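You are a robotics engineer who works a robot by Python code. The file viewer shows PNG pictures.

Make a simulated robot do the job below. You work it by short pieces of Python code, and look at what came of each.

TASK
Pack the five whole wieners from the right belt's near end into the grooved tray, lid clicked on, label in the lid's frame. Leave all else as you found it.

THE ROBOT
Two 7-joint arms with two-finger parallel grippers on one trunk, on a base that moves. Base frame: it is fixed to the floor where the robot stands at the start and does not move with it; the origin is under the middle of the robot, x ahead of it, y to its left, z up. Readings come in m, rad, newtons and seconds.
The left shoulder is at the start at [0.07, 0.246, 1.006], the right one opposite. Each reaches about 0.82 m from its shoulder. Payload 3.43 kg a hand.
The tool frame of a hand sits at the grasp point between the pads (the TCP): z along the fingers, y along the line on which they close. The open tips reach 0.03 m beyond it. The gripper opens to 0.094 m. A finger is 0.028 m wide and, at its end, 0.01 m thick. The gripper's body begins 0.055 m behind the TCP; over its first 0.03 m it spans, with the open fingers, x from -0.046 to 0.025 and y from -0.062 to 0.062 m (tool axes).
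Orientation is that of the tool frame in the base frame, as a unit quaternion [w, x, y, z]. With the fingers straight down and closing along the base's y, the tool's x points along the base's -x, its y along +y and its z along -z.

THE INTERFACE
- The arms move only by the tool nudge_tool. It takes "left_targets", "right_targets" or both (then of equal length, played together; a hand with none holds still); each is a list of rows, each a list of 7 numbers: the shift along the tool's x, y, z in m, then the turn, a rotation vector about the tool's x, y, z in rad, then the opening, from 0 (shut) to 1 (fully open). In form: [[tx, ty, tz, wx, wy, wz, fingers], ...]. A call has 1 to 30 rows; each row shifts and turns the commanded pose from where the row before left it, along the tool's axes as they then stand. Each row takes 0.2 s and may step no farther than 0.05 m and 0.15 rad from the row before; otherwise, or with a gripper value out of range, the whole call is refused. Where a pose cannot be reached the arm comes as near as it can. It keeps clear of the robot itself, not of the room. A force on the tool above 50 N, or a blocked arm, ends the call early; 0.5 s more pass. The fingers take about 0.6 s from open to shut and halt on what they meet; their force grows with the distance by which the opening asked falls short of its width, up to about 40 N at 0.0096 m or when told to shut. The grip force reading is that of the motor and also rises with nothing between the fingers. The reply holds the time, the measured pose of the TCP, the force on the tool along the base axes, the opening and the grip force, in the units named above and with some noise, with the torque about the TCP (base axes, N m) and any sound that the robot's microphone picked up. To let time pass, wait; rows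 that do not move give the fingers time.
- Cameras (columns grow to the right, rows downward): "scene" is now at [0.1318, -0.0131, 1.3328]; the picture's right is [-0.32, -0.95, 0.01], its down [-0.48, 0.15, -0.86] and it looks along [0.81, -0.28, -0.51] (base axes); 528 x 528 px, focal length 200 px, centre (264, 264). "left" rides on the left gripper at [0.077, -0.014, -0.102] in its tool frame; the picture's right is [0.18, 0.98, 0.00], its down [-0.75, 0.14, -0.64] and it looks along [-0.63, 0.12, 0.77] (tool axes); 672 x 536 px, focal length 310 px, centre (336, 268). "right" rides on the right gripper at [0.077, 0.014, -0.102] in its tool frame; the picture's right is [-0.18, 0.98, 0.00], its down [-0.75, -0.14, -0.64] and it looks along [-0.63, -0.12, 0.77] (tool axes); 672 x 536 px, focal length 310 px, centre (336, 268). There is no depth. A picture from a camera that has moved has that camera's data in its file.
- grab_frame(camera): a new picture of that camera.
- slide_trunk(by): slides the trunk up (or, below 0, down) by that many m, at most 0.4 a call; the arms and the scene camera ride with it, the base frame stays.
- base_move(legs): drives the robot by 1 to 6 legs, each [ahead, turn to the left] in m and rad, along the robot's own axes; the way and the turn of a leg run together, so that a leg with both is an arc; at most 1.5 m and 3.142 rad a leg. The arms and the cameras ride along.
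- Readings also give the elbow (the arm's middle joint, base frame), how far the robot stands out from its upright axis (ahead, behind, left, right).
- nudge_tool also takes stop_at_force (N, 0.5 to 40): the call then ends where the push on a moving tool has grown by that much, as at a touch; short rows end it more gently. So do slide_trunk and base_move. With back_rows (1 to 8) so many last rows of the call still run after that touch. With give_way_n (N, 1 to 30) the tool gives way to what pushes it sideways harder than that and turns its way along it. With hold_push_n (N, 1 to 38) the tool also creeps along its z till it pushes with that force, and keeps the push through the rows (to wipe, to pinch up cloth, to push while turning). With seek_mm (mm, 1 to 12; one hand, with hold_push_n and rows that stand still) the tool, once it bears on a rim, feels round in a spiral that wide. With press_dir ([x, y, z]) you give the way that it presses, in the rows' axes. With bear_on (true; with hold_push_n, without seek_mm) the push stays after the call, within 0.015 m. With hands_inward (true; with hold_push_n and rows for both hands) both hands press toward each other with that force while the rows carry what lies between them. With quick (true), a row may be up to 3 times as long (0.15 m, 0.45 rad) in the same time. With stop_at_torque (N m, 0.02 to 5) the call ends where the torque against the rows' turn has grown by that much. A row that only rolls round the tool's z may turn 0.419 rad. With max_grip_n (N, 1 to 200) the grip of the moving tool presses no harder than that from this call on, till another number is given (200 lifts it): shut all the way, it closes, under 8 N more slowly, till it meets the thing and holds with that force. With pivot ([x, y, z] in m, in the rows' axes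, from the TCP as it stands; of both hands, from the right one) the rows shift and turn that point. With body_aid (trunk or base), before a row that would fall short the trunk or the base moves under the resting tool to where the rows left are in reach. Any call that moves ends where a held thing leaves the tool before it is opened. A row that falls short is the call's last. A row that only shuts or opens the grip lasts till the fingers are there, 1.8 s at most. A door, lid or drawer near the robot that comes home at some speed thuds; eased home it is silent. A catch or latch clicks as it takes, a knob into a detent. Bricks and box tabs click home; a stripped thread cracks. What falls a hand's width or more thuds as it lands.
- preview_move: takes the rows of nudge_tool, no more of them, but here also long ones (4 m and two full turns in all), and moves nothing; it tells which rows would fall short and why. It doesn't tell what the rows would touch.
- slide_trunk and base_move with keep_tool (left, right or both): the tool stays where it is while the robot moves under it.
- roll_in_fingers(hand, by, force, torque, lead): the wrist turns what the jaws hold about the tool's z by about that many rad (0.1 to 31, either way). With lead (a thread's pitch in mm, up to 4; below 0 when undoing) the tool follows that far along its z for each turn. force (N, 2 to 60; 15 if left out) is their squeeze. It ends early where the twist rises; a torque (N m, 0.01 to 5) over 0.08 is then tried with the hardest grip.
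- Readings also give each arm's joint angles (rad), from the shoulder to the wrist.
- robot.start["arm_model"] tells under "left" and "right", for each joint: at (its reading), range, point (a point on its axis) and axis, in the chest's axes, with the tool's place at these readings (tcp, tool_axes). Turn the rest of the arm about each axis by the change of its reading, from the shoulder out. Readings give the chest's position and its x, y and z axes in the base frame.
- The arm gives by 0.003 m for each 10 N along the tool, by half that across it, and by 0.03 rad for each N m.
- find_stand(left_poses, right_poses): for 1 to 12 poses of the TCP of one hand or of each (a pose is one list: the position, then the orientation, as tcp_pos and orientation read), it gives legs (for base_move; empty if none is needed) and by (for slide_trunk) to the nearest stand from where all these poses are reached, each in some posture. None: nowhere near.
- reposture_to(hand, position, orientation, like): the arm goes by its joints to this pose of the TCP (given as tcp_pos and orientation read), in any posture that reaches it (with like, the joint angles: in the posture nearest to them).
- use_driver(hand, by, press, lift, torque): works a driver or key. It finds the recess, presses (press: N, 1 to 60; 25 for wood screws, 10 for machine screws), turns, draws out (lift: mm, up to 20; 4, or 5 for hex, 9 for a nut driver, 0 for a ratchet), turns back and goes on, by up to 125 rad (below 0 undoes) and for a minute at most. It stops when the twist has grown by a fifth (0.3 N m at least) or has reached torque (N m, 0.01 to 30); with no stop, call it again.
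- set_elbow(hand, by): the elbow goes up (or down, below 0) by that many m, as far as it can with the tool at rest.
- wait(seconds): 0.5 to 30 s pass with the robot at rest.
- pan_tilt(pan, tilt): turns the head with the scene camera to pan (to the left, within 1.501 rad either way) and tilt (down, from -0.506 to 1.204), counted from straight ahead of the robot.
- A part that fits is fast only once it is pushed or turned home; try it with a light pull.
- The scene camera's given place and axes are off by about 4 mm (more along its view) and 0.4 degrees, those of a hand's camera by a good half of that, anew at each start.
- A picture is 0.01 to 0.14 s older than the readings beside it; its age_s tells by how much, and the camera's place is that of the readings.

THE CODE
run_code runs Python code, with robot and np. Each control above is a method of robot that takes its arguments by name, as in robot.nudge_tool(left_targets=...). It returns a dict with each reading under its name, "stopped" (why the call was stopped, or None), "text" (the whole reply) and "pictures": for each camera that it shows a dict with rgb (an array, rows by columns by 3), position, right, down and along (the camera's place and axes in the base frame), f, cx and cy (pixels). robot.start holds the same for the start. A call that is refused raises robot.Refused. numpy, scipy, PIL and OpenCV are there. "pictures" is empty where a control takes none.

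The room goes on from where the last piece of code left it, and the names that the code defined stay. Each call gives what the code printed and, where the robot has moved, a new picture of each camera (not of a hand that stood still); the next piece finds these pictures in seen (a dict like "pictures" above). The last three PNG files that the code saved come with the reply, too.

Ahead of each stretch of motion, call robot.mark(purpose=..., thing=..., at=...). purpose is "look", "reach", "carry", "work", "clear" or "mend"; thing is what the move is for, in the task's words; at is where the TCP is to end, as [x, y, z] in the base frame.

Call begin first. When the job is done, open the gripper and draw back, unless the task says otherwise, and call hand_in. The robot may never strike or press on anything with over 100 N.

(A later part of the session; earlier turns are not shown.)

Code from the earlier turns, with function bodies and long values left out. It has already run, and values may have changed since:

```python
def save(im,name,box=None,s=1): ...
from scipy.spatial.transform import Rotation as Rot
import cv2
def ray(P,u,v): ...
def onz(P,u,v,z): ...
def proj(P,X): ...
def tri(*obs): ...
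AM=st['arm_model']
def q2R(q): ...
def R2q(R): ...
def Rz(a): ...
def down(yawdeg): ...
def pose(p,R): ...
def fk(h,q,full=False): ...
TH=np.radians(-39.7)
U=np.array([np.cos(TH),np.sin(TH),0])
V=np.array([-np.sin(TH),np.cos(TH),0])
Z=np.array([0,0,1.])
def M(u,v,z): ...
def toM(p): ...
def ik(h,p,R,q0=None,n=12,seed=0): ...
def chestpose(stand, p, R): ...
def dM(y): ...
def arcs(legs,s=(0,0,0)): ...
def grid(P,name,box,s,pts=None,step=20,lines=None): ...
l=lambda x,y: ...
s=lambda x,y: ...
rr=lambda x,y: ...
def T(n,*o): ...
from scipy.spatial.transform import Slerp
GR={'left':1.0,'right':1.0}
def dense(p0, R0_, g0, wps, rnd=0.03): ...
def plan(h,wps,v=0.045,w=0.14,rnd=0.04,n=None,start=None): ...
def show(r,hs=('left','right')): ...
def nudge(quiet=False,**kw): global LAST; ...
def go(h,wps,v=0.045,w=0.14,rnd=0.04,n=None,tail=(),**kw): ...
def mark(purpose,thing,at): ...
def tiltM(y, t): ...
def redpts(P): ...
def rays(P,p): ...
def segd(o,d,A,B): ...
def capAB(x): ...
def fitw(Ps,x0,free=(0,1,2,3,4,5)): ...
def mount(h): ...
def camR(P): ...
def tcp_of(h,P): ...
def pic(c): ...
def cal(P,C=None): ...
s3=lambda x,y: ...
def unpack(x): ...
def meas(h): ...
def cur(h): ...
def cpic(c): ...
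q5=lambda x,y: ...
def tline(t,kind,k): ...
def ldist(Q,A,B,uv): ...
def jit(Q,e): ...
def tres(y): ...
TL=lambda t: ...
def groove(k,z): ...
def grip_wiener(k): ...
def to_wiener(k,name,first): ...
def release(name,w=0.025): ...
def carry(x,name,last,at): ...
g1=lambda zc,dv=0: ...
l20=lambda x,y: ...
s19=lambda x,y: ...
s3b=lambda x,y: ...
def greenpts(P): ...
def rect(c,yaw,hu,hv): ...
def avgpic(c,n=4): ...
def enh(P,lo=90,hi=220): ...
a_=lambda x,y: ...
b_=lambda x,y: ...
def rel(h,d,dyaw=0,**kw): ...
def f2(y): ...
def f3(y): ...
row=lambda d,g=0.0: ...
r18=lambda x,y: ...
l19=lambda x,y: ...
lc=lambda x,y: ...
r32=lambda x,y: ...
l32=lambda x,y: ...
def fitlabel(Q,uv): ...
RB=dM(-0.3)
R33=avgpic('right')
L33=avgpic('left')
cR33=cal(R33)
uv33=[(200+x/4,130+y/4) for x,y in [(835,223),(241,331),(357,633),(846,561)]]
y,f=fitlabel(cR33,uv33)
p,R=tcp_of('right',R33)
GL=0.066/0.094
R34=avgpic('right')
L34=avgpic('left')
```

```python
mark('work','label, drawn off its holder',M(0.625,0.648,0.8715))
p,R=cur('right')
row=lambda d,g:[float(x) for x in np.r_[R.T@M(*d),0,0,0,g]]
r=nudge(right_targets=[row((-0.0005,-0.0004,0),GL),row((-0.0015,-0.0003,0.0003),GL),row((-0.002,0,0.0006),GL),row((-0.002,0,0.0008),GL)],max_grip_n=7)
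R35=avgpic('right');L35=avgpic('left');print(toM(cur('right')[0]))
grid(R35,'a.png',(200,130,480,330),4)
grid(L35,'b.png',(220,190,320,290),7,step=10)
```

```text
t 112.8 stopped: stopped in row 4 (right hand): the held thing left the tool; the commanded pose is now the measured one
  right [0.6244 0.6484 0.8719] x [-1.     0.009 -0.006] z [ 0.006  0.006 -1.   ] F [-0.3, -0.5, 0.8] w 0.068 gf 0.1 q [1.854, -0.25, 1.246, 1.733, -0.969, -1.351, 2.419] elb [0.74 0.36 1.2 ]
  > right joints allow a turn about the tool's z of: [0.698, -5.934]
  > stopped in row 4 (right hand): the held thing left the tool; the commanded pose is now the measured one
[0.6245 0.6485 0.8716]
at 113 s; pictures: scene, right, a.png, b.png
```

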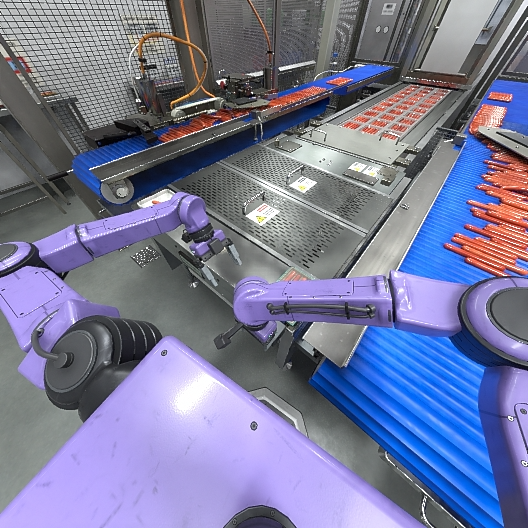

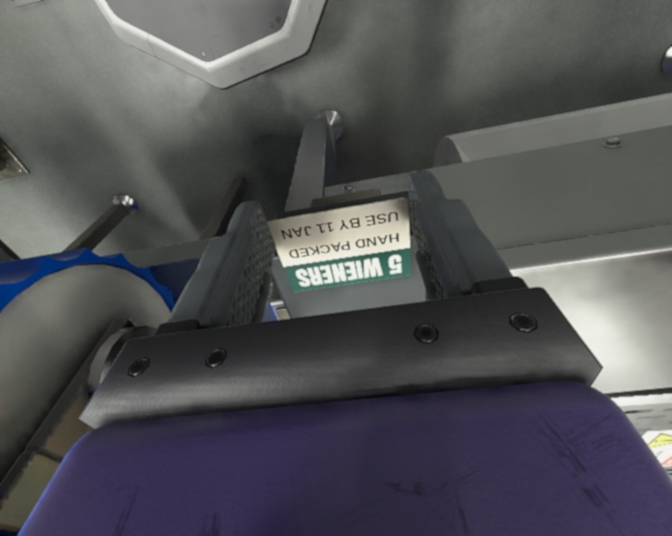

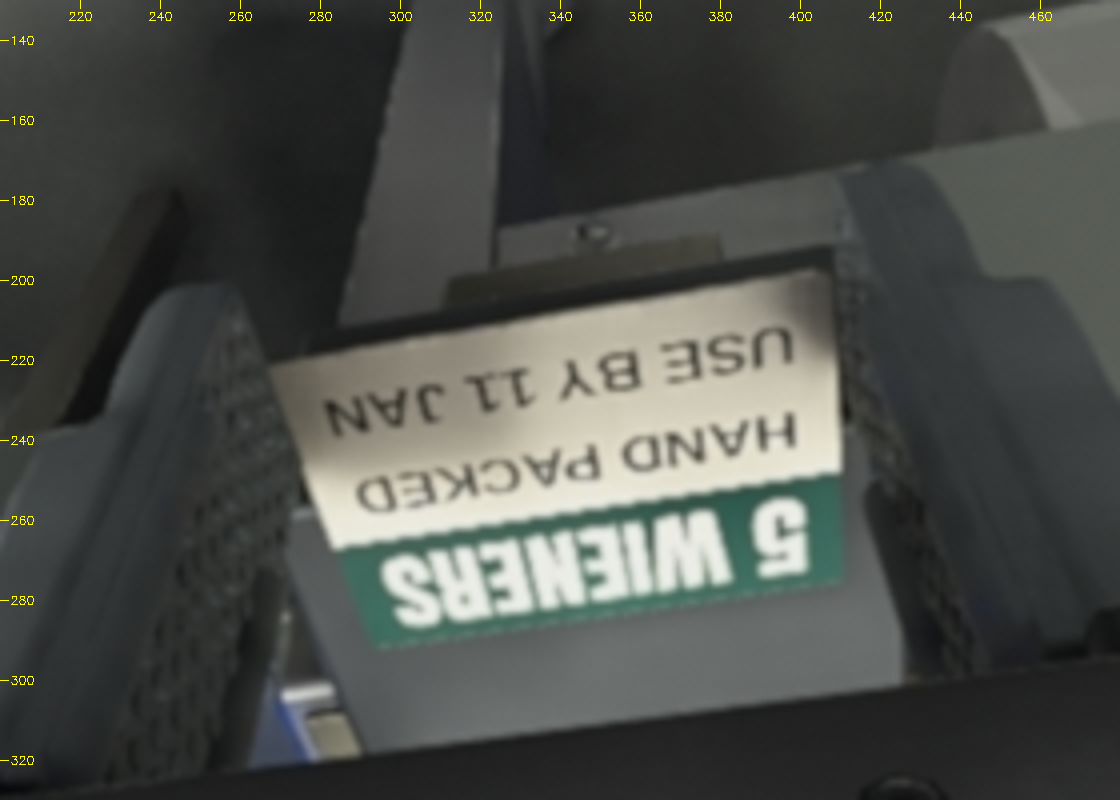

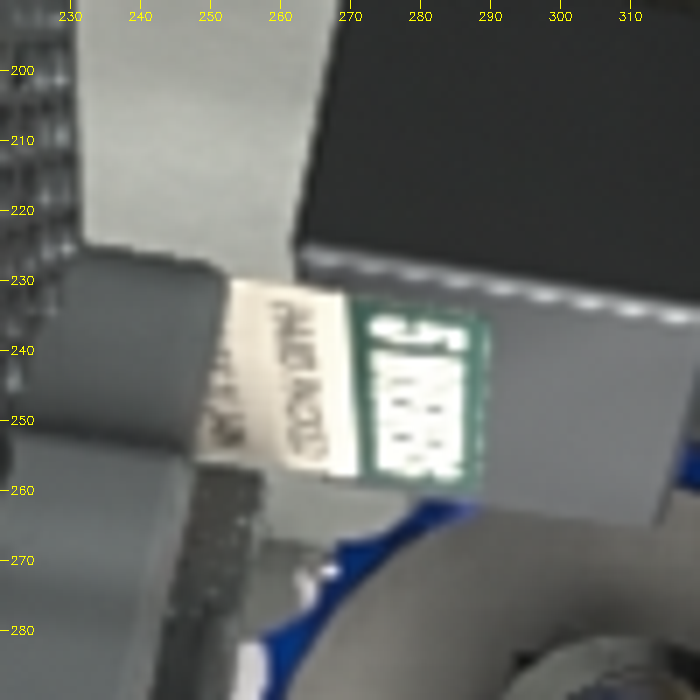

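```python
mark('mend','label, gripped again deeper',M(0.6305,0.6485,0.866))
p,R=cur('right')
rows=[[0,0,0,0,0,0,0.080/0.094]]*2;GR['right']=0.080/0.094
rows+=plan('right',[(M(0.6305,0.6483,0.871),RB,None),(M(0.6305,0.6483,0.866),None,None)],v=0.005)
r=nudge(right_targets=rows)
print(toM(cur('right')[0]))
R36=avgpic('right');L36=avgpic('left')
grid(R36,'a.png',(200,130,480,330),4)
grid(L36,'b.png',(220,190,320,290),7,step=10)
```

```text
t 114.5 stopped: None
  right [0.6303 0.6483 0.8658] x [-1.     0.008  0.002] z [-0.002 -0.001 -1.   ] F [-0.3, -0.1, -0.3] w 0.08 gf 0.2 q [1.841, -0.248, 1.232, 1.714, -0.965, -1.347, 2.393] elb [0.73 0.36 1.19]
  > right joints allow a turn about the tool's z of: [0.698, -5.76]
[0.6304 0.6484 0.866 ]
at 115 s; pictures: scene, right, a.png, b.png
```

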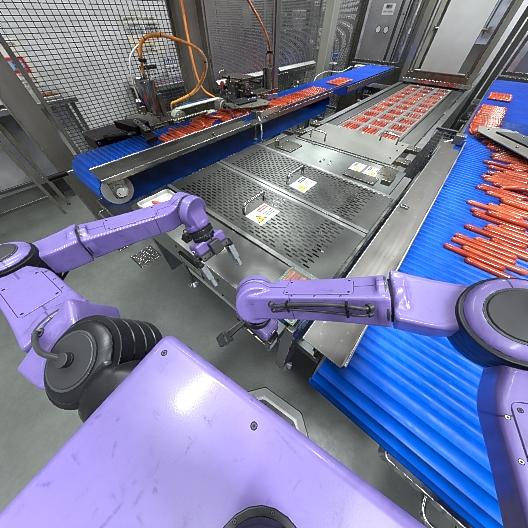

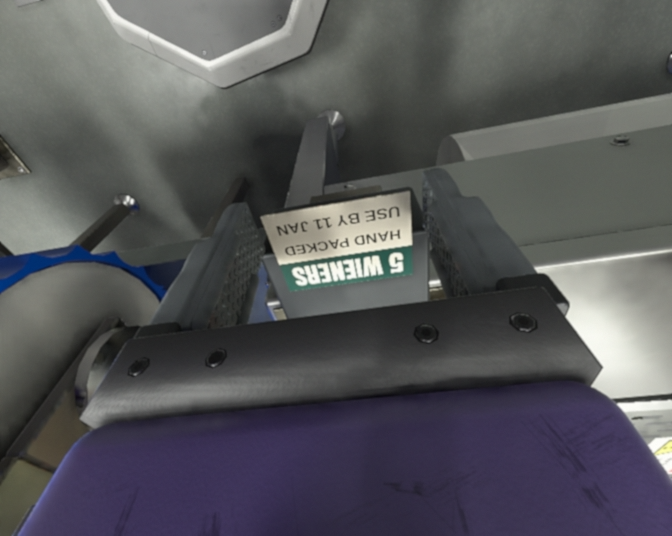

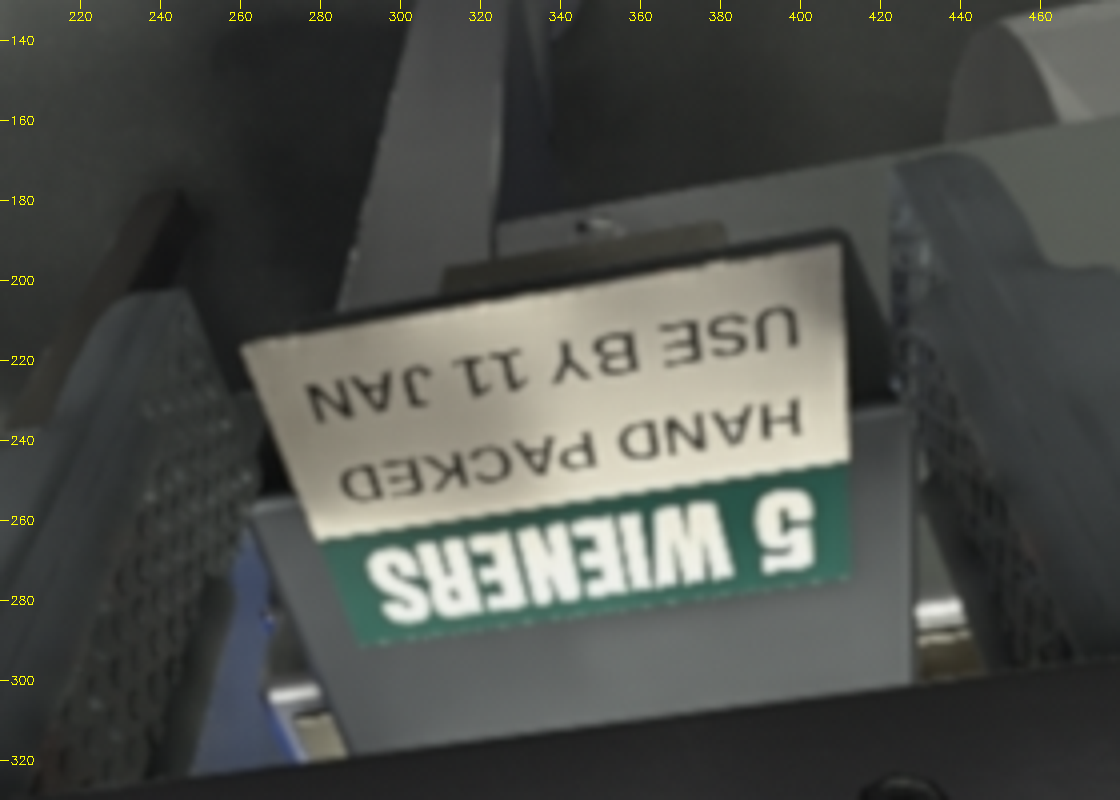

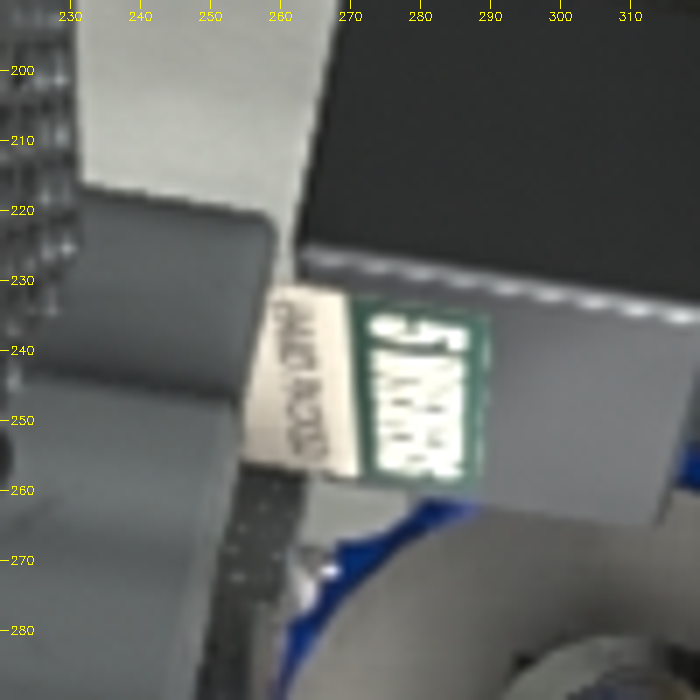

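```python
r=nudge(right_targets=[[0,0,0,0,0,0,GL]]*2,max_grip_n=10)
R37=avgpic('right')
mark('work','label, peeled off its holder',M(0.6305,0.6485,0.869))
r=nudge(right_targets=[[0,0,-0.001,0,0,0,GL]]*2+[[0,0,-0.0005,0,0,0,GL]]+[[0,0,0,0,0,0,GL]]*2)
print(toM(cur('right')[0]),r['right_torque'])
R38=avgpic('right');L38=avgpic('left')
grid(R37,'a.png',(200,130,480,330),3)
grid(R38,'b.png',(200,130,480,330),3)
grid(L38,'c.png',(220,190,320,290),7,step=10)
```

```text
t 115.8 stopped: None
  right [0.6303 0.6478 0.8654] x [-1.     0.008  0.001] z [-0.001 -0.003 -1.   ] F [-1.4, -1.7, -0.2] w 0.0697 gf 9.1 q [1.841, -0.25, 1.23, 1.712, -0.963, -1.349, 2.393] elb [0.73 0.36 1.19]
  > left_mean force: [-0.04, -0.07, 0.18]
  > right_mean force: [-0.77, -1.08, 0.14]
  > right joints allow a turn about the tool's z of: [0.698, -5.76]
t 116.8 stopped: None
  right [0.6306 0.6484 0.8685] x [-1.     0.008  0.004] z [-0.004 -0.001 -1.   ] F [-0.6, -0.7, -2.8] w 0.0697 gf 8.7 q [1.843, -0.246, 1.232, 1.714, -0.96, -1.349, 2.391] elb [0.73 0.36 1.19]
  > left_mean force: [0.43, -0.01, 0.54]
  > right_mean force: [-0.77, -0.52, -3.34]
  > right joints allow a turn about the tool's z of: [0.698, -5.934]
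[0.631  0.6484 0.8681] [0.03, 0.06, 0.01]
at 117 s; pictures: scene, right, a.png, b.png, c.png
```

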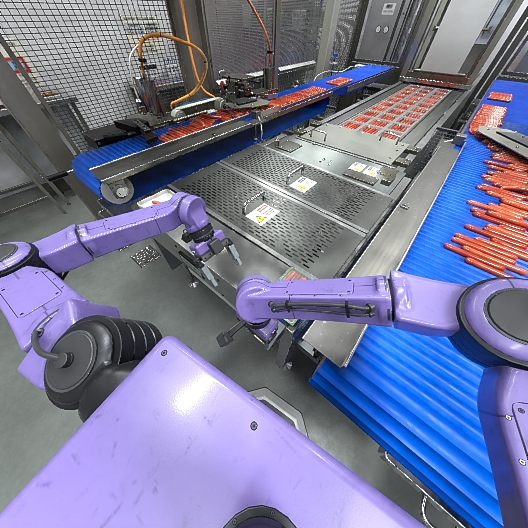

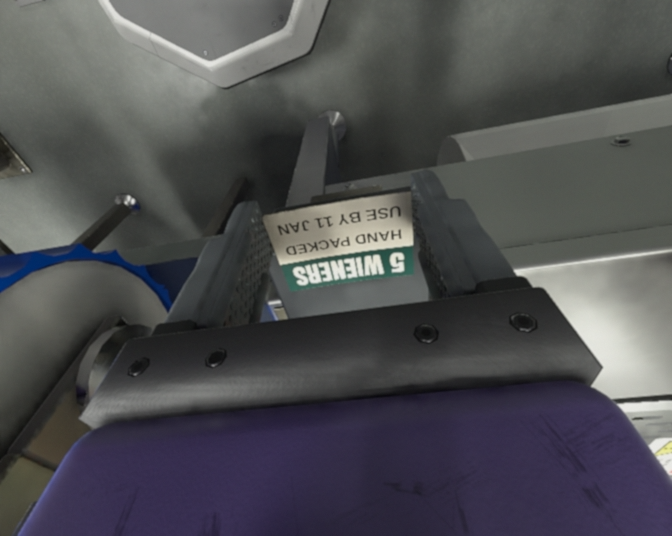

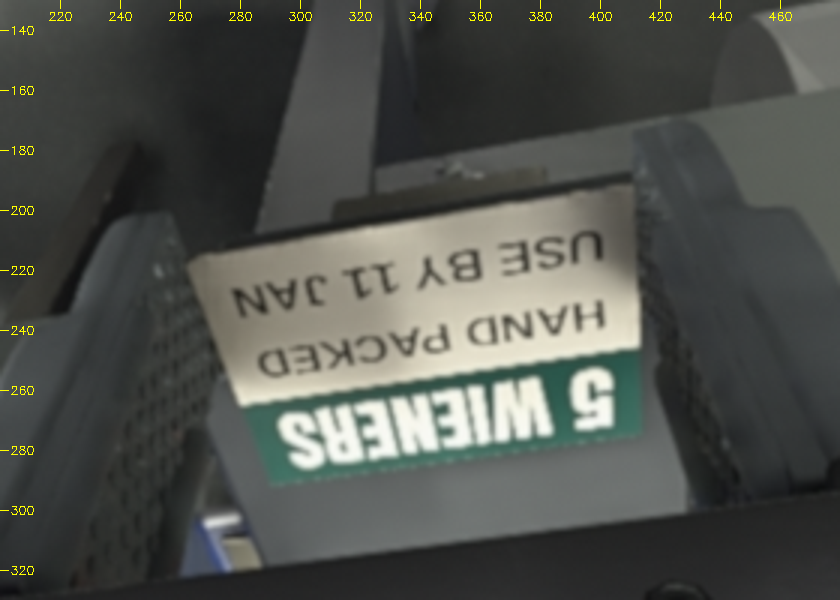

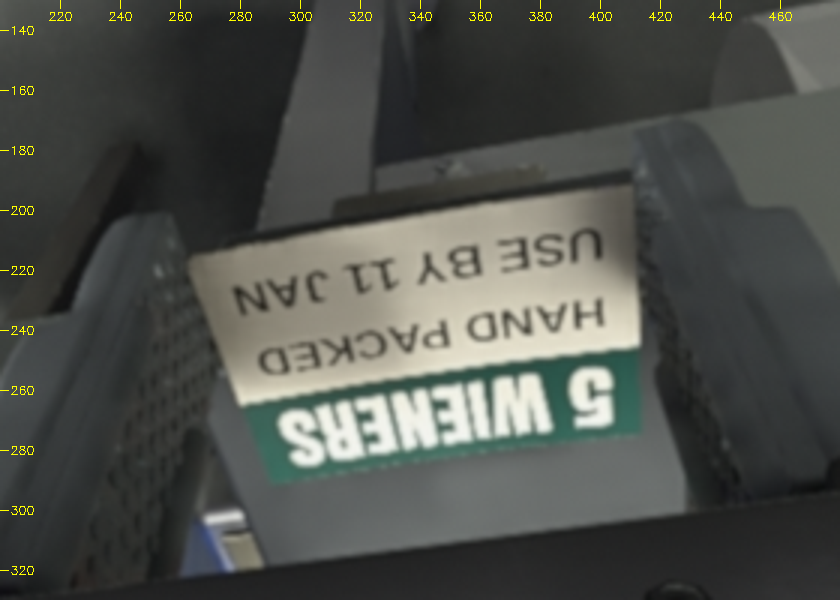

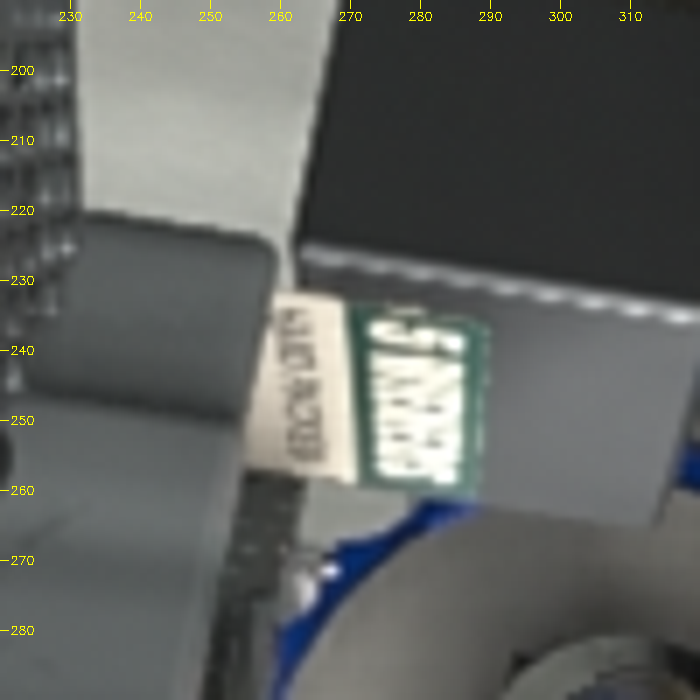

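```python
r=nudge(right_targets=[[0,0,-0.001,0,0,0,GL]]*2+[[0,0,-0.0005,0,0,0,GL]]+[[0,0,0,0,0,0,GL]]*2,max_grip_n=14)
print(toM(cur('right')[0]),r['right_torque'])
R39=avgpic('right');L39=avgpic('left')
grid(R39,'b.png',(200,130,480,330),3)
grid(L39,'c.png',(220,190,320,290),7,step=10)
```

```text
t 117.9 stopped: None
  right [0.6297 0.6477 0.8727] x [-1.     0.005  0.001] z [-0.001  0.002 -1.   ] F [-1.0, -0.3, 1.3] w 0.0691 gf 10.2 q [1.854, -0.243, 1.239, 1.721, -0.956, -1.351, 2.393] elb [0.74 0.36 1.19]
  > left_mean force: [-0.38, 0.02, -0.2]
  > right_mean force: [-0.76, -0.32, 0.35]
  > right joints allow a turn about the tool's z of: [0.698, -5.934]
[0.6302 0.6478 0.8717] [-0.01, 0.04, 0.0]
at 118 s; pictures: scene, right, b.png, c.png
```

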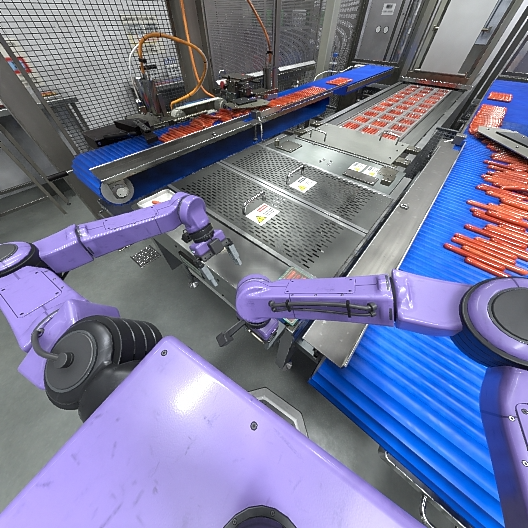

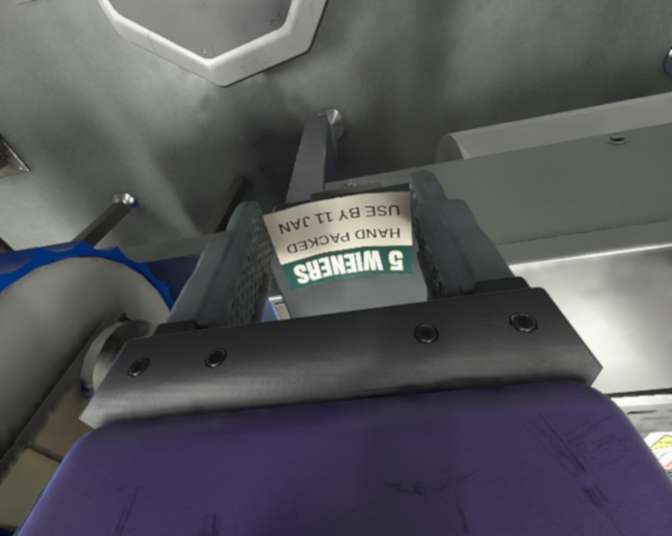

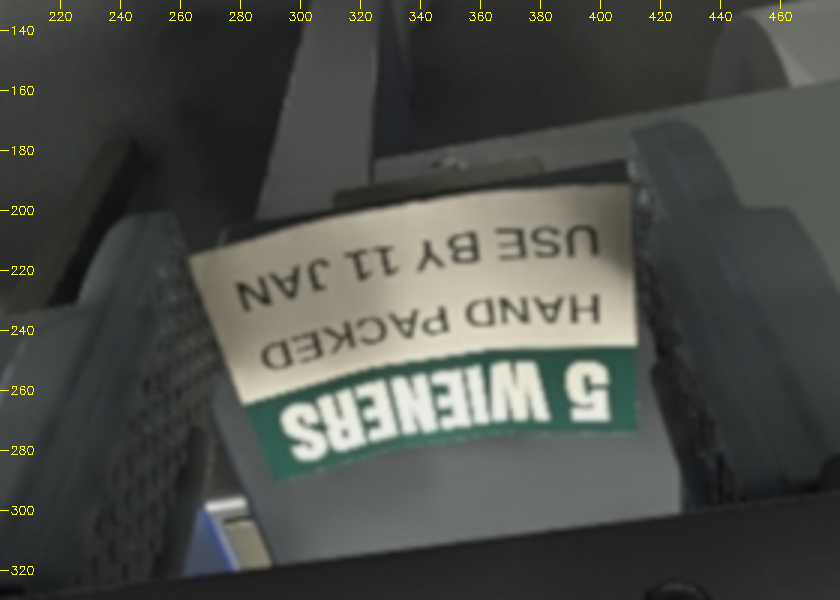

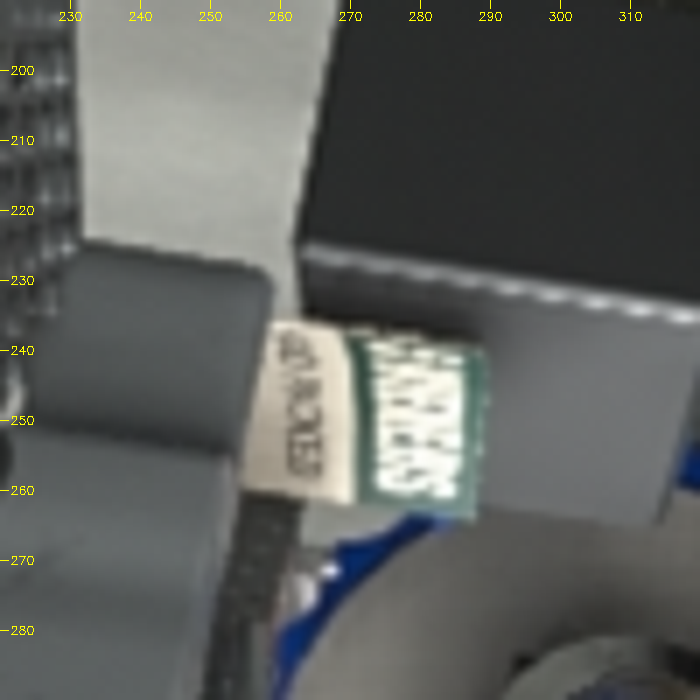

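```python
r=nudge(right_targets=[[0,0,-0.0012,0,0,0,GL]]*3+[[0,0,0,0,0,0,GL]]*2)
print(toM(cur('right')[0]),r['right_torque'])
R40=avgpic('right');L40=avgpic('left')
grid(R40,'b.png',(200,130,480,330),4)
grid(L40,'c.png',(220,190,320,290),7,step=10)
```

```text
t 119.0 stopped: None
  right [0.6292 0.6482 0.8754] x [-1.     0.005  0.   ] z [ 0.  0. -1.] F [0.0, -0.5, 0.4] w 0.0672 gf 2.9 q [1.862, -0.243, 1.244, 1.721, -0.946, -1.358, 2.393] elb [0.73 0.35 1.19]
  > left_mean force: [0.38, 0.22, -0.1]
  > right_mean force: [-0.28, -0.32, 0.6]
  > right joints allow a turn about the tool's z of: [0.698, -5.934]
[0.6303 0.648  0.8755] [-0.04, 0.05, 0.06]
at 119 s; pictures: scene, right, b.png, c.png
```

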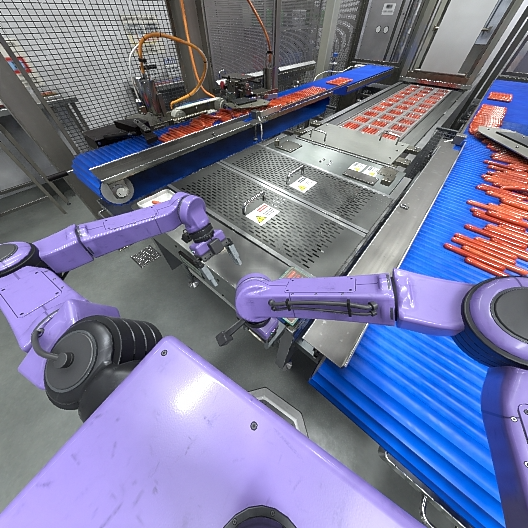

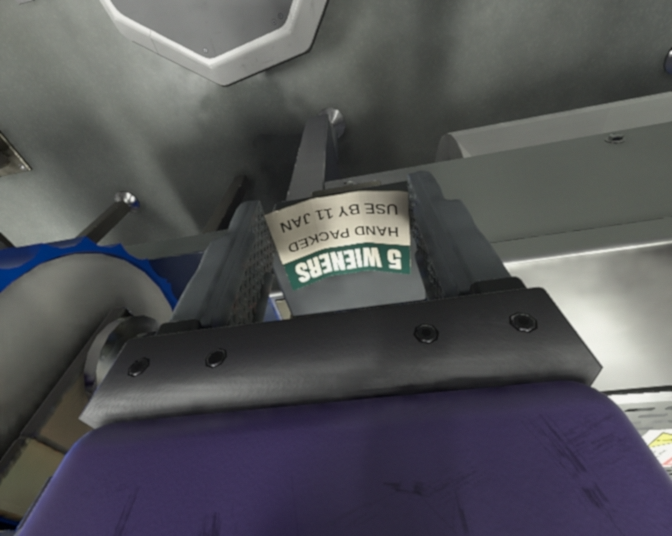

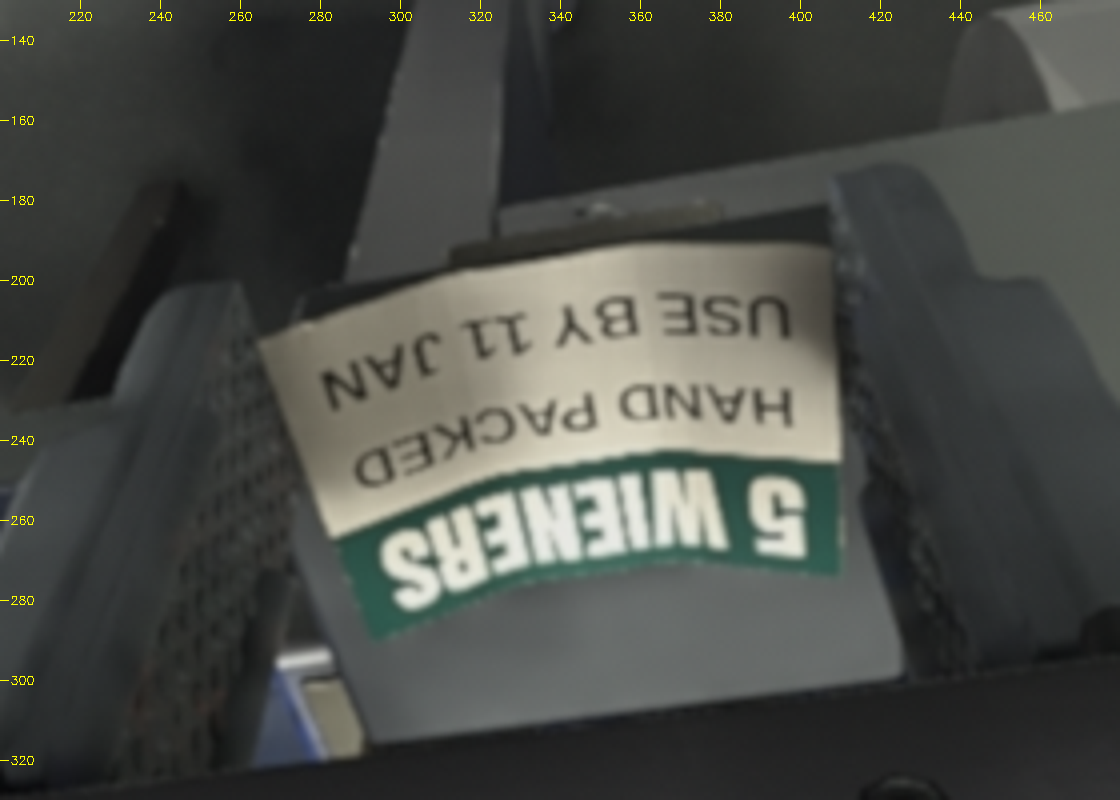

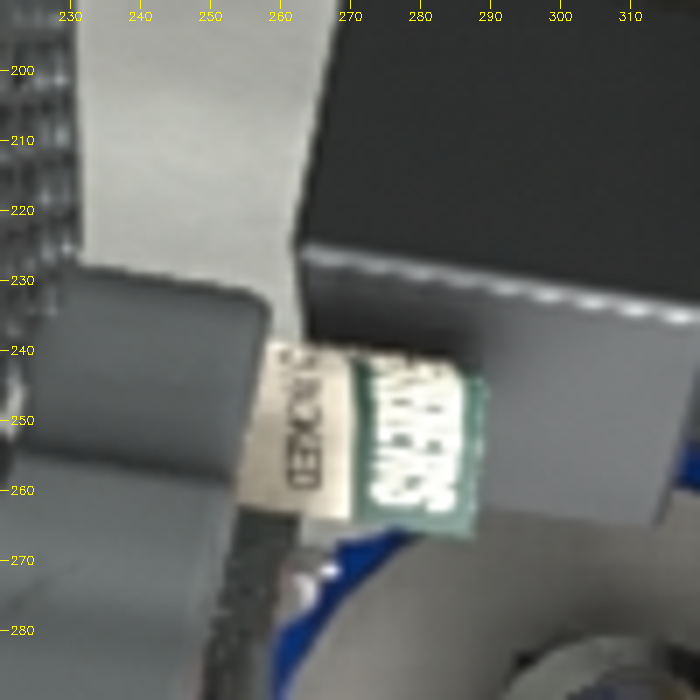

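```python
r=robot.wait(seconds=1.0);LAST=r;show(r,('right',));print(r['right_torque'])
R41=avgpic('right');L41=avgpic('left')
grid(R41,'b.png',(240,170,430,310),6,step=10)
grid(L41,'c.png',(240,215,310,275),14,step=10)
```

```text
t 120.0 stopped: None
  right [0.6292 0.6481 0.8756] x [-1.     0.005 -0.002] z [ 0.002  0.001 -1.   ] F [-0.1, 0.2, 0.5] w 0.0671 gf 2.7 q [1.862, -0.241, 1.244, 1.723, -0.946, -1.356, 2.393] elb [0.73 0.35 1.19]
  > left_mean force: [0.09, 0.06, -0.06]
  > right_mean force: [-0.47, -0.45, 0.84]
[-0.03, 0.07, 0.01]
at 120 s; pictures: scene, b.png, c.png
```

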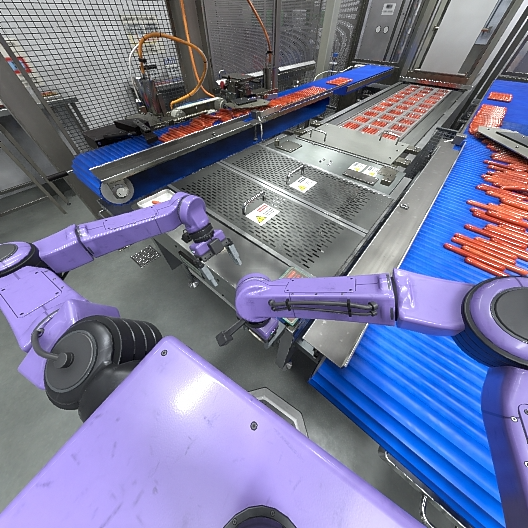

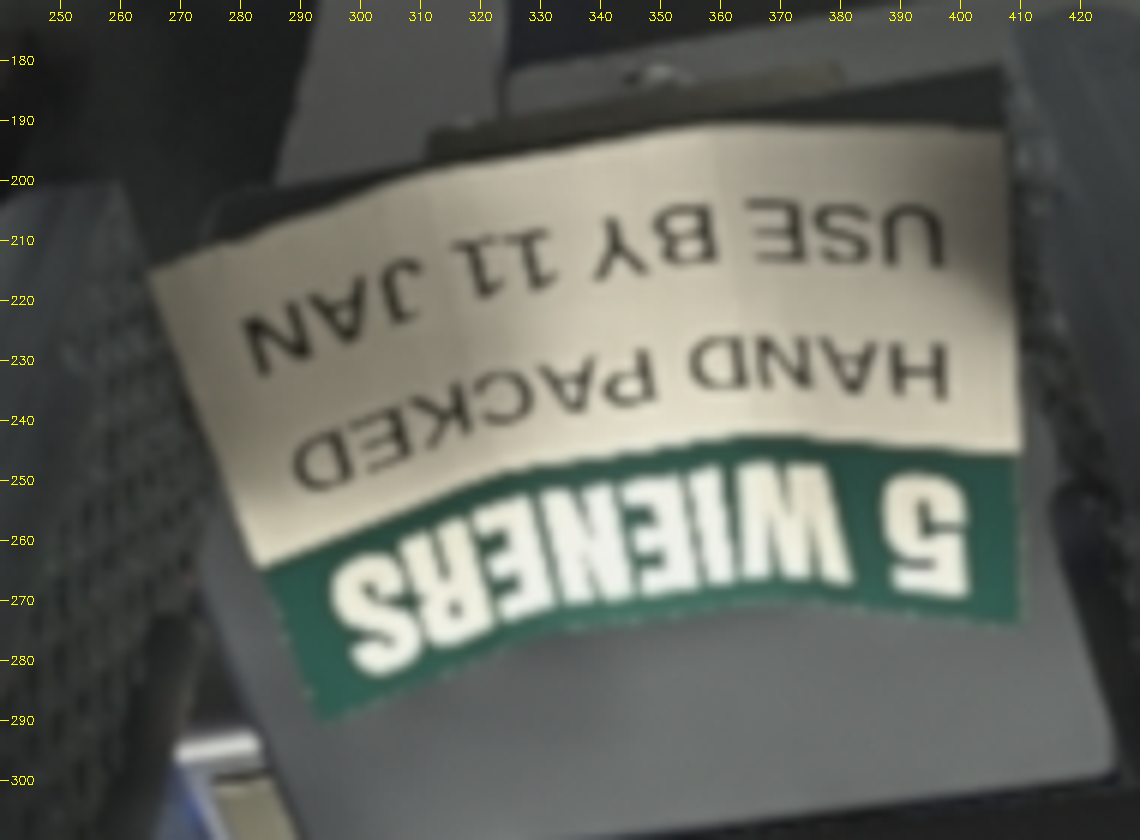

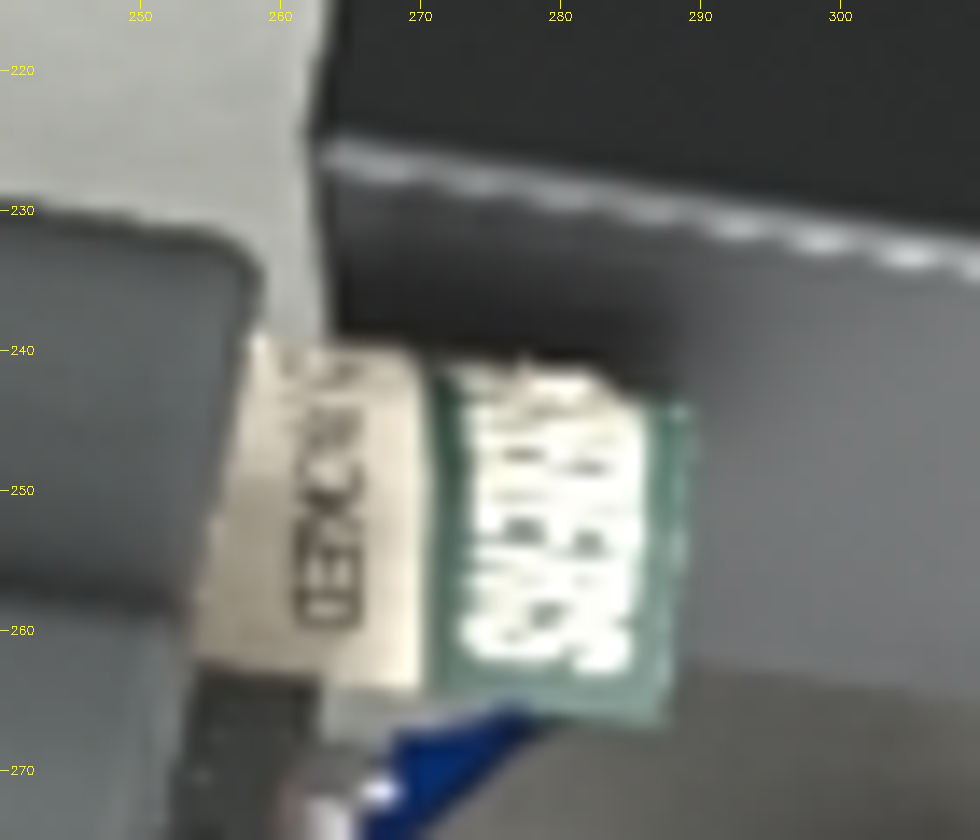

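```python
mark('work','label, slid free of its holder',M(0.630,0.653,0.8755))
p,R=cur('right')
r=nudge(right_targets=[row((0,0.001,0),GL)]*5+[[0,0,0,0,0,0,GL]]*2,stop_at_force=9)
print(toM(cur('right')[0]),r['right_torque'])
R42=avgpic('right');L42=avgpic('left')
grid(R42,'b.png',(240,170,430,310),6,step=10)
grid(L42,'c.png',(240,215,310,275),10,step=10)
```

```text
t 121.2 stopped: stopped in row 4 (right hand): the force on the tool changed by as much as was asked; the commanded pose now lies on the row's line, as far along as the tool got
  right [0.6292 0.6487 0.8759] x [-1.     0.009 -0.003] z [ 0.003 -0.003 -1.   ] F [0.1, 0.2, -0.1] w 0.0657 gf 0.1 q [1.866, -0.248, 1.243, 1.716, -0.939, -1.358, 2.393] elb [0.74 0.36 1.2 ]
  > right joints allow a turn about the tool's z of: [0.698, -5.934]
  > stopped in row 4 (right hand): the force on the tool changed by as much as was asked; the commanded pose now lies on the row's line, as far along as the tool got
[0.6296 0.6487 0.8756] [-0.03, 0.01, -0.01]
at 121 s; pictures: scene, b.png, c.png
```

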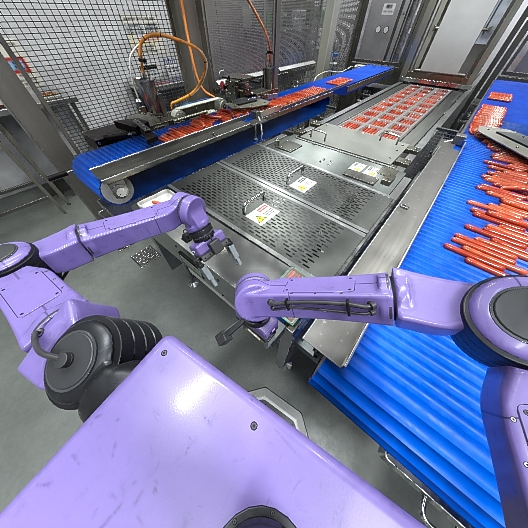

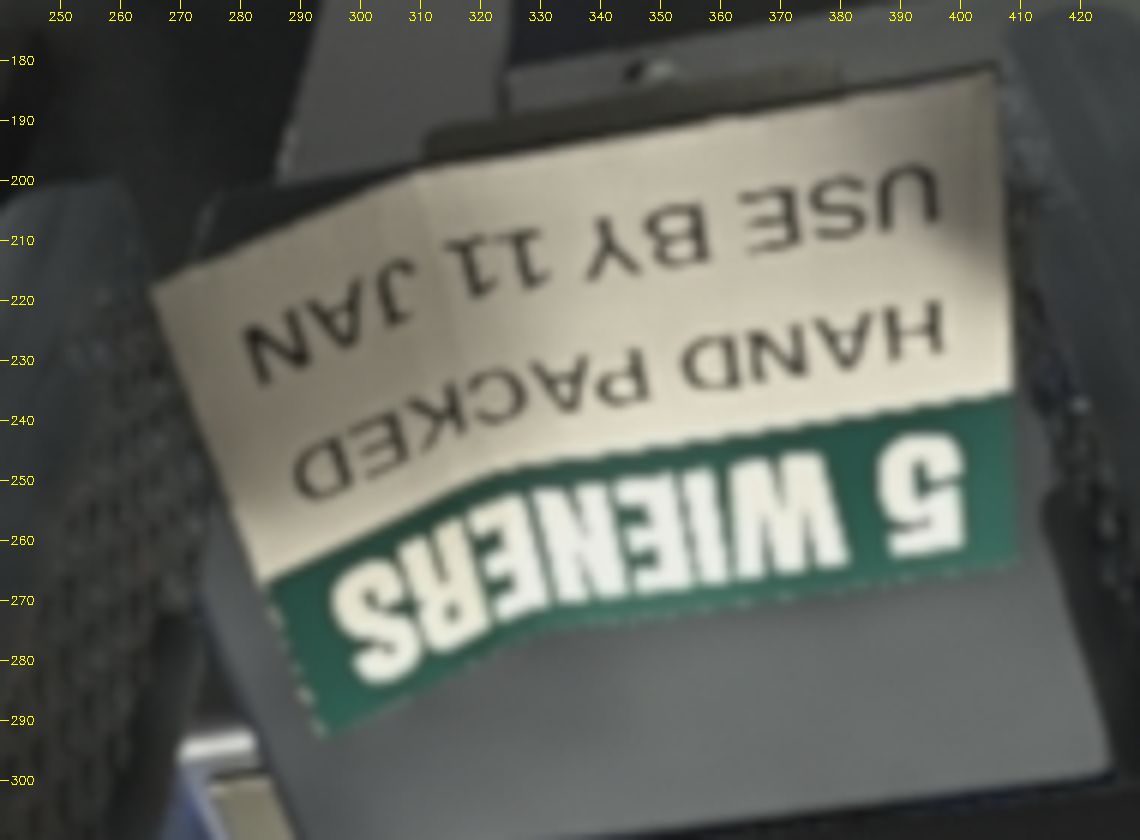

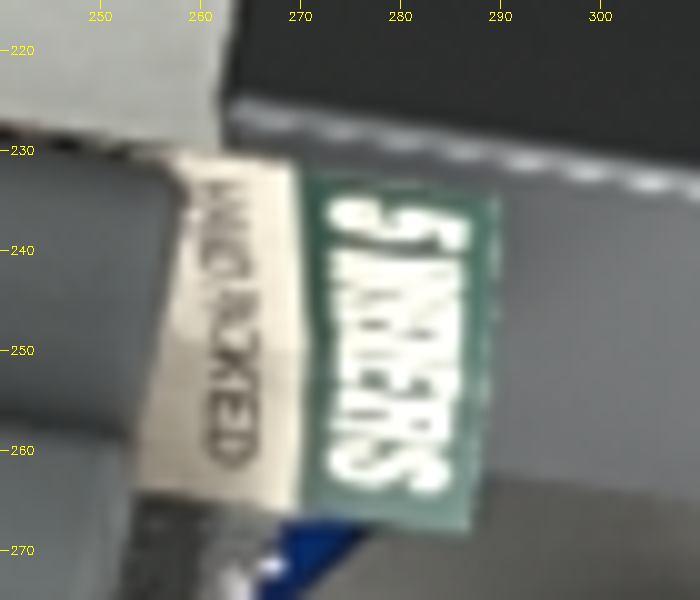

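```python
def pitchM(a):  # fingers along +u, dipping by a degrees; camera on the left
    a=np.radians(a);z=U*np.cos(a)-Z*np.sin(a);x=V
    return Rz(np.radians(-0.3))@np.array([x,np.cross(z,x),z]).T
ZLAB=0.8410
tipP=lambda u,v,z,a: M(u,v,z)-pitchM(a)[:,2]*0.03
wl=[(M(0.575,0.75,0.86),pitchM(15),0.03/0.094),(M(0.575,0.648,ZLAB),pitchM(0),0.024/0.094)]
rl=plan('left',wl);print(len(rl),robot.preview_move(left_targets=rl)['text'])
wr=[(M(0.6296,0.6487,1.04),None,None),(M(0.74,0.49,1.05),dM(0),0.02/0.094)]
GR['right']=0.082/0.094
rr_=[[0,0,0,0,0,0,GR['right']]]*2+plan('right',wr);GR['right']=GL
def longrows(h,poses):
    p,R=cur(h);out=[]
    for q,Rn in poses:
        out.append([float(x) for x in np.r_[R.T@(q-p),Rot.from_matrix(R.T@Rn).as_rotvec(),0.2]]);p,R=q,Rn
    return out
Lp=[cur('left'),cur('left')]+[(w[0],w[1]) for w in wl]+[(tipP(0.632,0.648,ZLAB,0),pitchM(0)),(tipP(0.635,0.648,0.87,15),pitchM(15)),(tipP(0.752,0.655,0.885,40),pitchM(40)),(tipP(0.752,0.655,0.867,40),pitchM(40)),(tipP(0.73,0.655,0.89,40),pitchM(40)),(tipP(0.759,0.655,0.842,90),pitchM(90))]
Rp=[(wr[0][0],dM(0))]+[(wr[1][0],dM(0))]*(len(Lp)-1)
print(robot.preview_move(left_targets=longrows('left',Lp),right_targets=longrows('right',Rp))['text'])
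```

```text
14 left hand would fall short: row 5, 6, 7, 8, 9, 10, 11, 12, 13, 14 (row 5: joint 4 at its end (1 is at the shoulder); short by 0.017 m and 0.14 rad; another posture of the arm reaches the last pose; with body_aid the robot looks for a place from which the rows are in reach)
left hand would fall short: row 3, 4, 5, 6, 7, 8, 9, 10 (row 3: joint 4 at its end (1 is at the shoulder); short by 0.119 m and 0.96 rad; another posture of the arm reaches the last pose; with body_aid the robot looks for a place from which the rows are in reach)
at 121 s; pictures: scene
```

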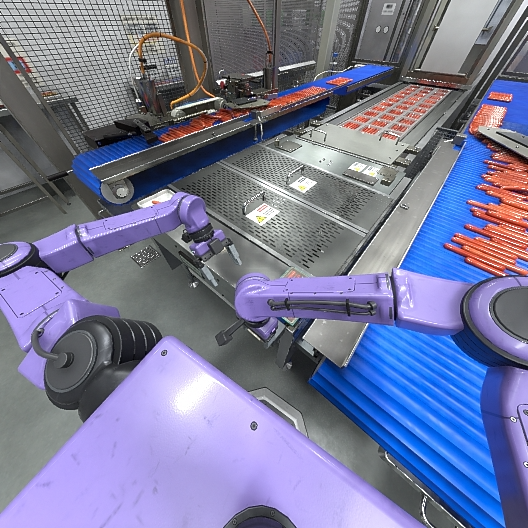

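```python
def standof(rd):
    x,y,h=rd['robot x, y, heading'];m=toM([x,y,0]);return (m[0],m[1],np.degrees(h-TH),rd['chest position'][2])
def after(stand,legs):
    e=arcs(legs,(stand[0],stand[1],np.radians(stand[2])));return (e[0],e[1],np.degrees(e[2]),stand[3])
def world(stand,p,R):
    Rc=Rz(TH+np.radians(stand[2])); c=M(stand[0],stand[1],stand[3])+Rc@np.array([-0.003,0.0,0]);return c+Rc@p,Rc@R
def chestpose(stand,p,R):
    Rc=Rz(TH+np.radians(stand[2])); c=M(stand[0],stand[1],stand[3])+Rc@np.array([-0.003,0.0,0])
    return Rc.T@(np.array(p)-c),Rc.T@R
def track(h,stand,q,poses):
    p,R=world(stand,*fk(h,q));print(' start',toM(p).round(3))
    for P_,Rn in poses:
        sl=Slerp([0,1],Rot.from_matrix([R,Rn]));ok=True
        for t in np.linspace(0,1,15)[1:]:
            o=ik(h,*chestpose(stand,p+(P_-p)*t,sl(t).as_matrix()),q0=q,n=1)
            if not o or np.abs(o[0]-q).max()>0.6: ok=False
            if o:q=o[0]
        p,R=P_,Rn;print('  ',ok,q.round(2),'elbow',toM(world(stand,fk(h,q,True)[2][3],np.eye(3))[0]).round(2))
s0=standof(LAST)
for legs in ([(-0.16,0.2)],[(-0.2,0.25)]):
    s1=after(s0,legs);print(legs,np.round(s1,3))
    track('left',s1,np.array(LAST['left_joint angles']),Lp[3:])
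```

```text
[(-0.16, 0.2)] [ 0.227  0.421 19.532  1.126]
 start [0.465 0.859 0.925]
   False [ 2.59  2.55 -0.43  2.32 -1.2   0.38  2.86] elbow [0.06 0.78 0.91]
   False [ 2.59  2.55 -0.43  2.32 -1.2   0.38  2.86] elbow [0.06 0.78 0.91]
   False [ 2.95  2.45 -0.64  2.39 -0.73  0.83  2.3 ] elbow [0.14 0.82 0.89]
   False [ 2.95  2.52 -0.6   2.38 -0.62  0.86  2.15] elbow [0.14 0.81 0.88]
   False [ 2.95  2.52 -0.6   2.38 -0.62  0.86  2.15] elbow [0.14 0.81 0.88]
   False [ 2.95  2.52 -0.6   2.38 -0.62  0.86  2.15] elbow [0.14 0.81 0.88]
   False [ 2.95  2.52 -0.6   2.38 -0.62  0.86  2.15] elbow [0.14 0.81 0.88]
[(-0.2, 0.25)] [ 0.19   0.406 22.397  1.126]
 start [0.406 0.856 0.925]
   False [-0.11  0.82  2.38  2.22 -1.17  0.63  2.98] elbow [0.09 0.83 0.92]
   False [-0.21  0.47  2.55  2.05 -1.34  0.36  2.98] elbow [0.09 0.75 0.86]
   True [ 0.12  0.72  2.33  2.25 -0.63  0.86  2.37] elbow [0.14 0.83 0.9 ]
   True [0.77 0.47 2.2  1.83 0.01 1.36 1.84] elbow [0.31 0.83 0.95]
   True [0.73 0.46 2.2  1.81 0.   1.32 1.86] elbow [0.3  0.83 0.94]
   True [0.74 0.52 2.2  1.93 0.   1.4  1.86] elbow [0.29 0.84 0.95]
   True [1.28 0.02 1.98 0.82 0.43 2.   1.23] elbow [0.43 0.74 1.05]
at 121 s; pictures: none, as the robot has not moved
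```

```python
def ikc(h,p,R,q,iters=40,gain=0.15):
    lo,hi=np.array(AM[h]['range']).T;mid=(lo+hi)/2;hw=(hi-lo)/2;q=np.array(q,float)
    for it in range(iters):
        T_,Rt,pts,axs=fk(h,q,True)
        e=np.r_[p-T_,0.3*cv2.Rodrigues(R@Rt.T)[0].ravel()]
        J=np.r_[np.cross(axs,T_-pts).T,0.3*axs.T];Ji=J.T@np.linalg.inv(J@J.T+1e-5*np.eye(6))
        dq=Ji@e
        if it<iters-6: dq+=(np.eye(7)-Ji@J)@(-gain*((q-mid)/hw)**5)
        dq*=min(1,0.2/max(1e-9,np.abs(dq).max()));q=np.clip(q+dq,lo+.02,hi-.02)
    return q,np.linalg.norm(e)
def track(h,stand,q,poses,verb=True):
    p,R=world(stand,*fk(h,q));lo,hi=np.array(AM[h]['range']).T;worst=0;mg=9
    if verb:print(' start',toM(p).round(3))
    for P_,Rn in poses:
        sl=Slerp([0,1],Rot.from_matrix([R,Rn]));w=0
        n=int(max(np.linalg.norm(P_-p)/0.03,Rot.from_matrix(R.T@Rn).magnitude()/0.1))+2
        for t in np.linspace(0,1,n)[1:]:
            q,e=ikc(h,*chestpose(stand,p+(P_-p)*t,sl(t).as_matrix()),q,14);w=max(w,e);mg=min(mg,(q-lo).min(),(hi-q).min())
        p,R=P_,Rn;worst=max(worst,w)
        if verb:print('  ',round(w,4),q.round(2),'elbow',toM(world(stand,fk(h,q,True)[2][3],np.eye(3))[0]).round(2))
    return round(worst,4),round(mg,2)
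ql=np.array(LAST['left_joint angles'])
for back in (0.1,0.18,0.26):
  for turn in (-0.3,0,0.3):
    for dz in (-0.12,0,0.12):
        s1=after(s0,[(-back,turn)]);s1=(*s1[:3],s1[3]+dz)
        print(back,turn,dz,np.round(s1,2),track('left',s1,ql,Lp[3:-1],False))
```

```text
0.1 -0.3 -0.12 [ 0.28  0.46 -9.12  1.01] (np.float64(0.8763), np.float64(0.02))
0.1 -0.3 0 [ 0.28  0.46 -9.12  1.13] (np.float64(0.3479), np.float64(0.02))
0.1 -0.3 0.12 [ 0.28  0.46 -9.12  1.25] (np.float64(0.2114), np.float64(0.02))
0.1 0 -0.12 [0.28 0.44 8.07 1.01] (np.float64(0.5223), np.float64(0.02))
0.1 0 0 [0.28 0.44 8.07 1.13] (np.float64(0.389), np.float64(0.02))
0.1 0 0.12 [0.28 0.44 8.07 1.25] (np.float64(0.2377), np.float64(0.02))
0.1 0.3 -0.12 [ 0.29  0.43 25.26  1.01] (np.float64(0.5316), np.float64(0.02))
0.1 0.3 0 [ 0.29  0.43 25.26  1.13] (np.float64(0.2956), np.float64(0.02))
0.1 0.3 0.12 [ 0.29  0.43 25.26  1.25] (np.float64(0.4099), np.float64(0.02))
0.18 -0.3 -0.12 [ 0.2   0.46 -9.12  1.01] (np.float64(0.4456), np.float64(0.02))
0.18 -0.3 0 [ 0.2   0.46 -9.12  1.13] (np.float64(0.134), np.float64(0.02))
0.18 -0.3 0.12 [ 0.2   0.46 -9.12  1.25] (np.float64(0.1056), np.float64(0.02))
0.18 0 -0.12 [0.2  0.43 8.07 1.01] (np.float64(0.4631), np.float64(0.02))
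0.18 0 0 [0.2  0.43 8.07 1.13] (np.float64(0.2497), np.float64(0.02))
0.18 0 0.12 [0.2  0.43 8.07 1.25] (np.float64(0.3594), np.float64(0.02))
0.18 0.3 -0.12 [ 0.21  0.41 25.26  1.01] (np.float64(0.0934), np.float64(0.02))
0.18 0.3 0 [ 0.21  0.41 25.26  1.13] (np.float64(0.0566), np.float64(0.02))
0.18 0.3 0.12 [ 0.21  0.41 25.26  1.25] (np.float64(0.1716), np.float64(0.02))
0.26 -0.3 -0.12 [ 0.12  0.46 -9.12  1.01] (np.float64(0.338), np.float64(0.02))
0.26 -0.3 0 [ 0.12  0.46 -9.12  1.13] (np.float64(0.1941), np.float64(0.02))
0.26 -0.3 0.12 [ 0.12  0.46 -9.12  1.25] (np.float64(0.1362), np.float64(0.02))
0.26 0 -0.12 [0.12 0.42 8.07 1.01] (np.float64(0.0551), np.float64(0.02))
0.26 0 0 [0.12 0.42 8.07 1.13] (np.float64(0.0805), np.float64(0.02))
0.26 0 0.12 [0.12 0.42 8.07 1.25] (np.float64(0.1491), np.float64(0.02))
0.26 0.3 -0.12 [ 0.13  0.38 25.26  1.01] (np.float64(0.0), np.float64(0.04))
0.26 0.3 0 [ 0.13  0.38 25.26  1.13] (np.float64(0.0008), np.float64(0.02))
0.26 0.3 0.12 [ 0.13  0.38 25.26  1.25] (np.float64(0.1321), np.float64(0.02))
at 121 s; pictures: none, as the robot has not moved
```

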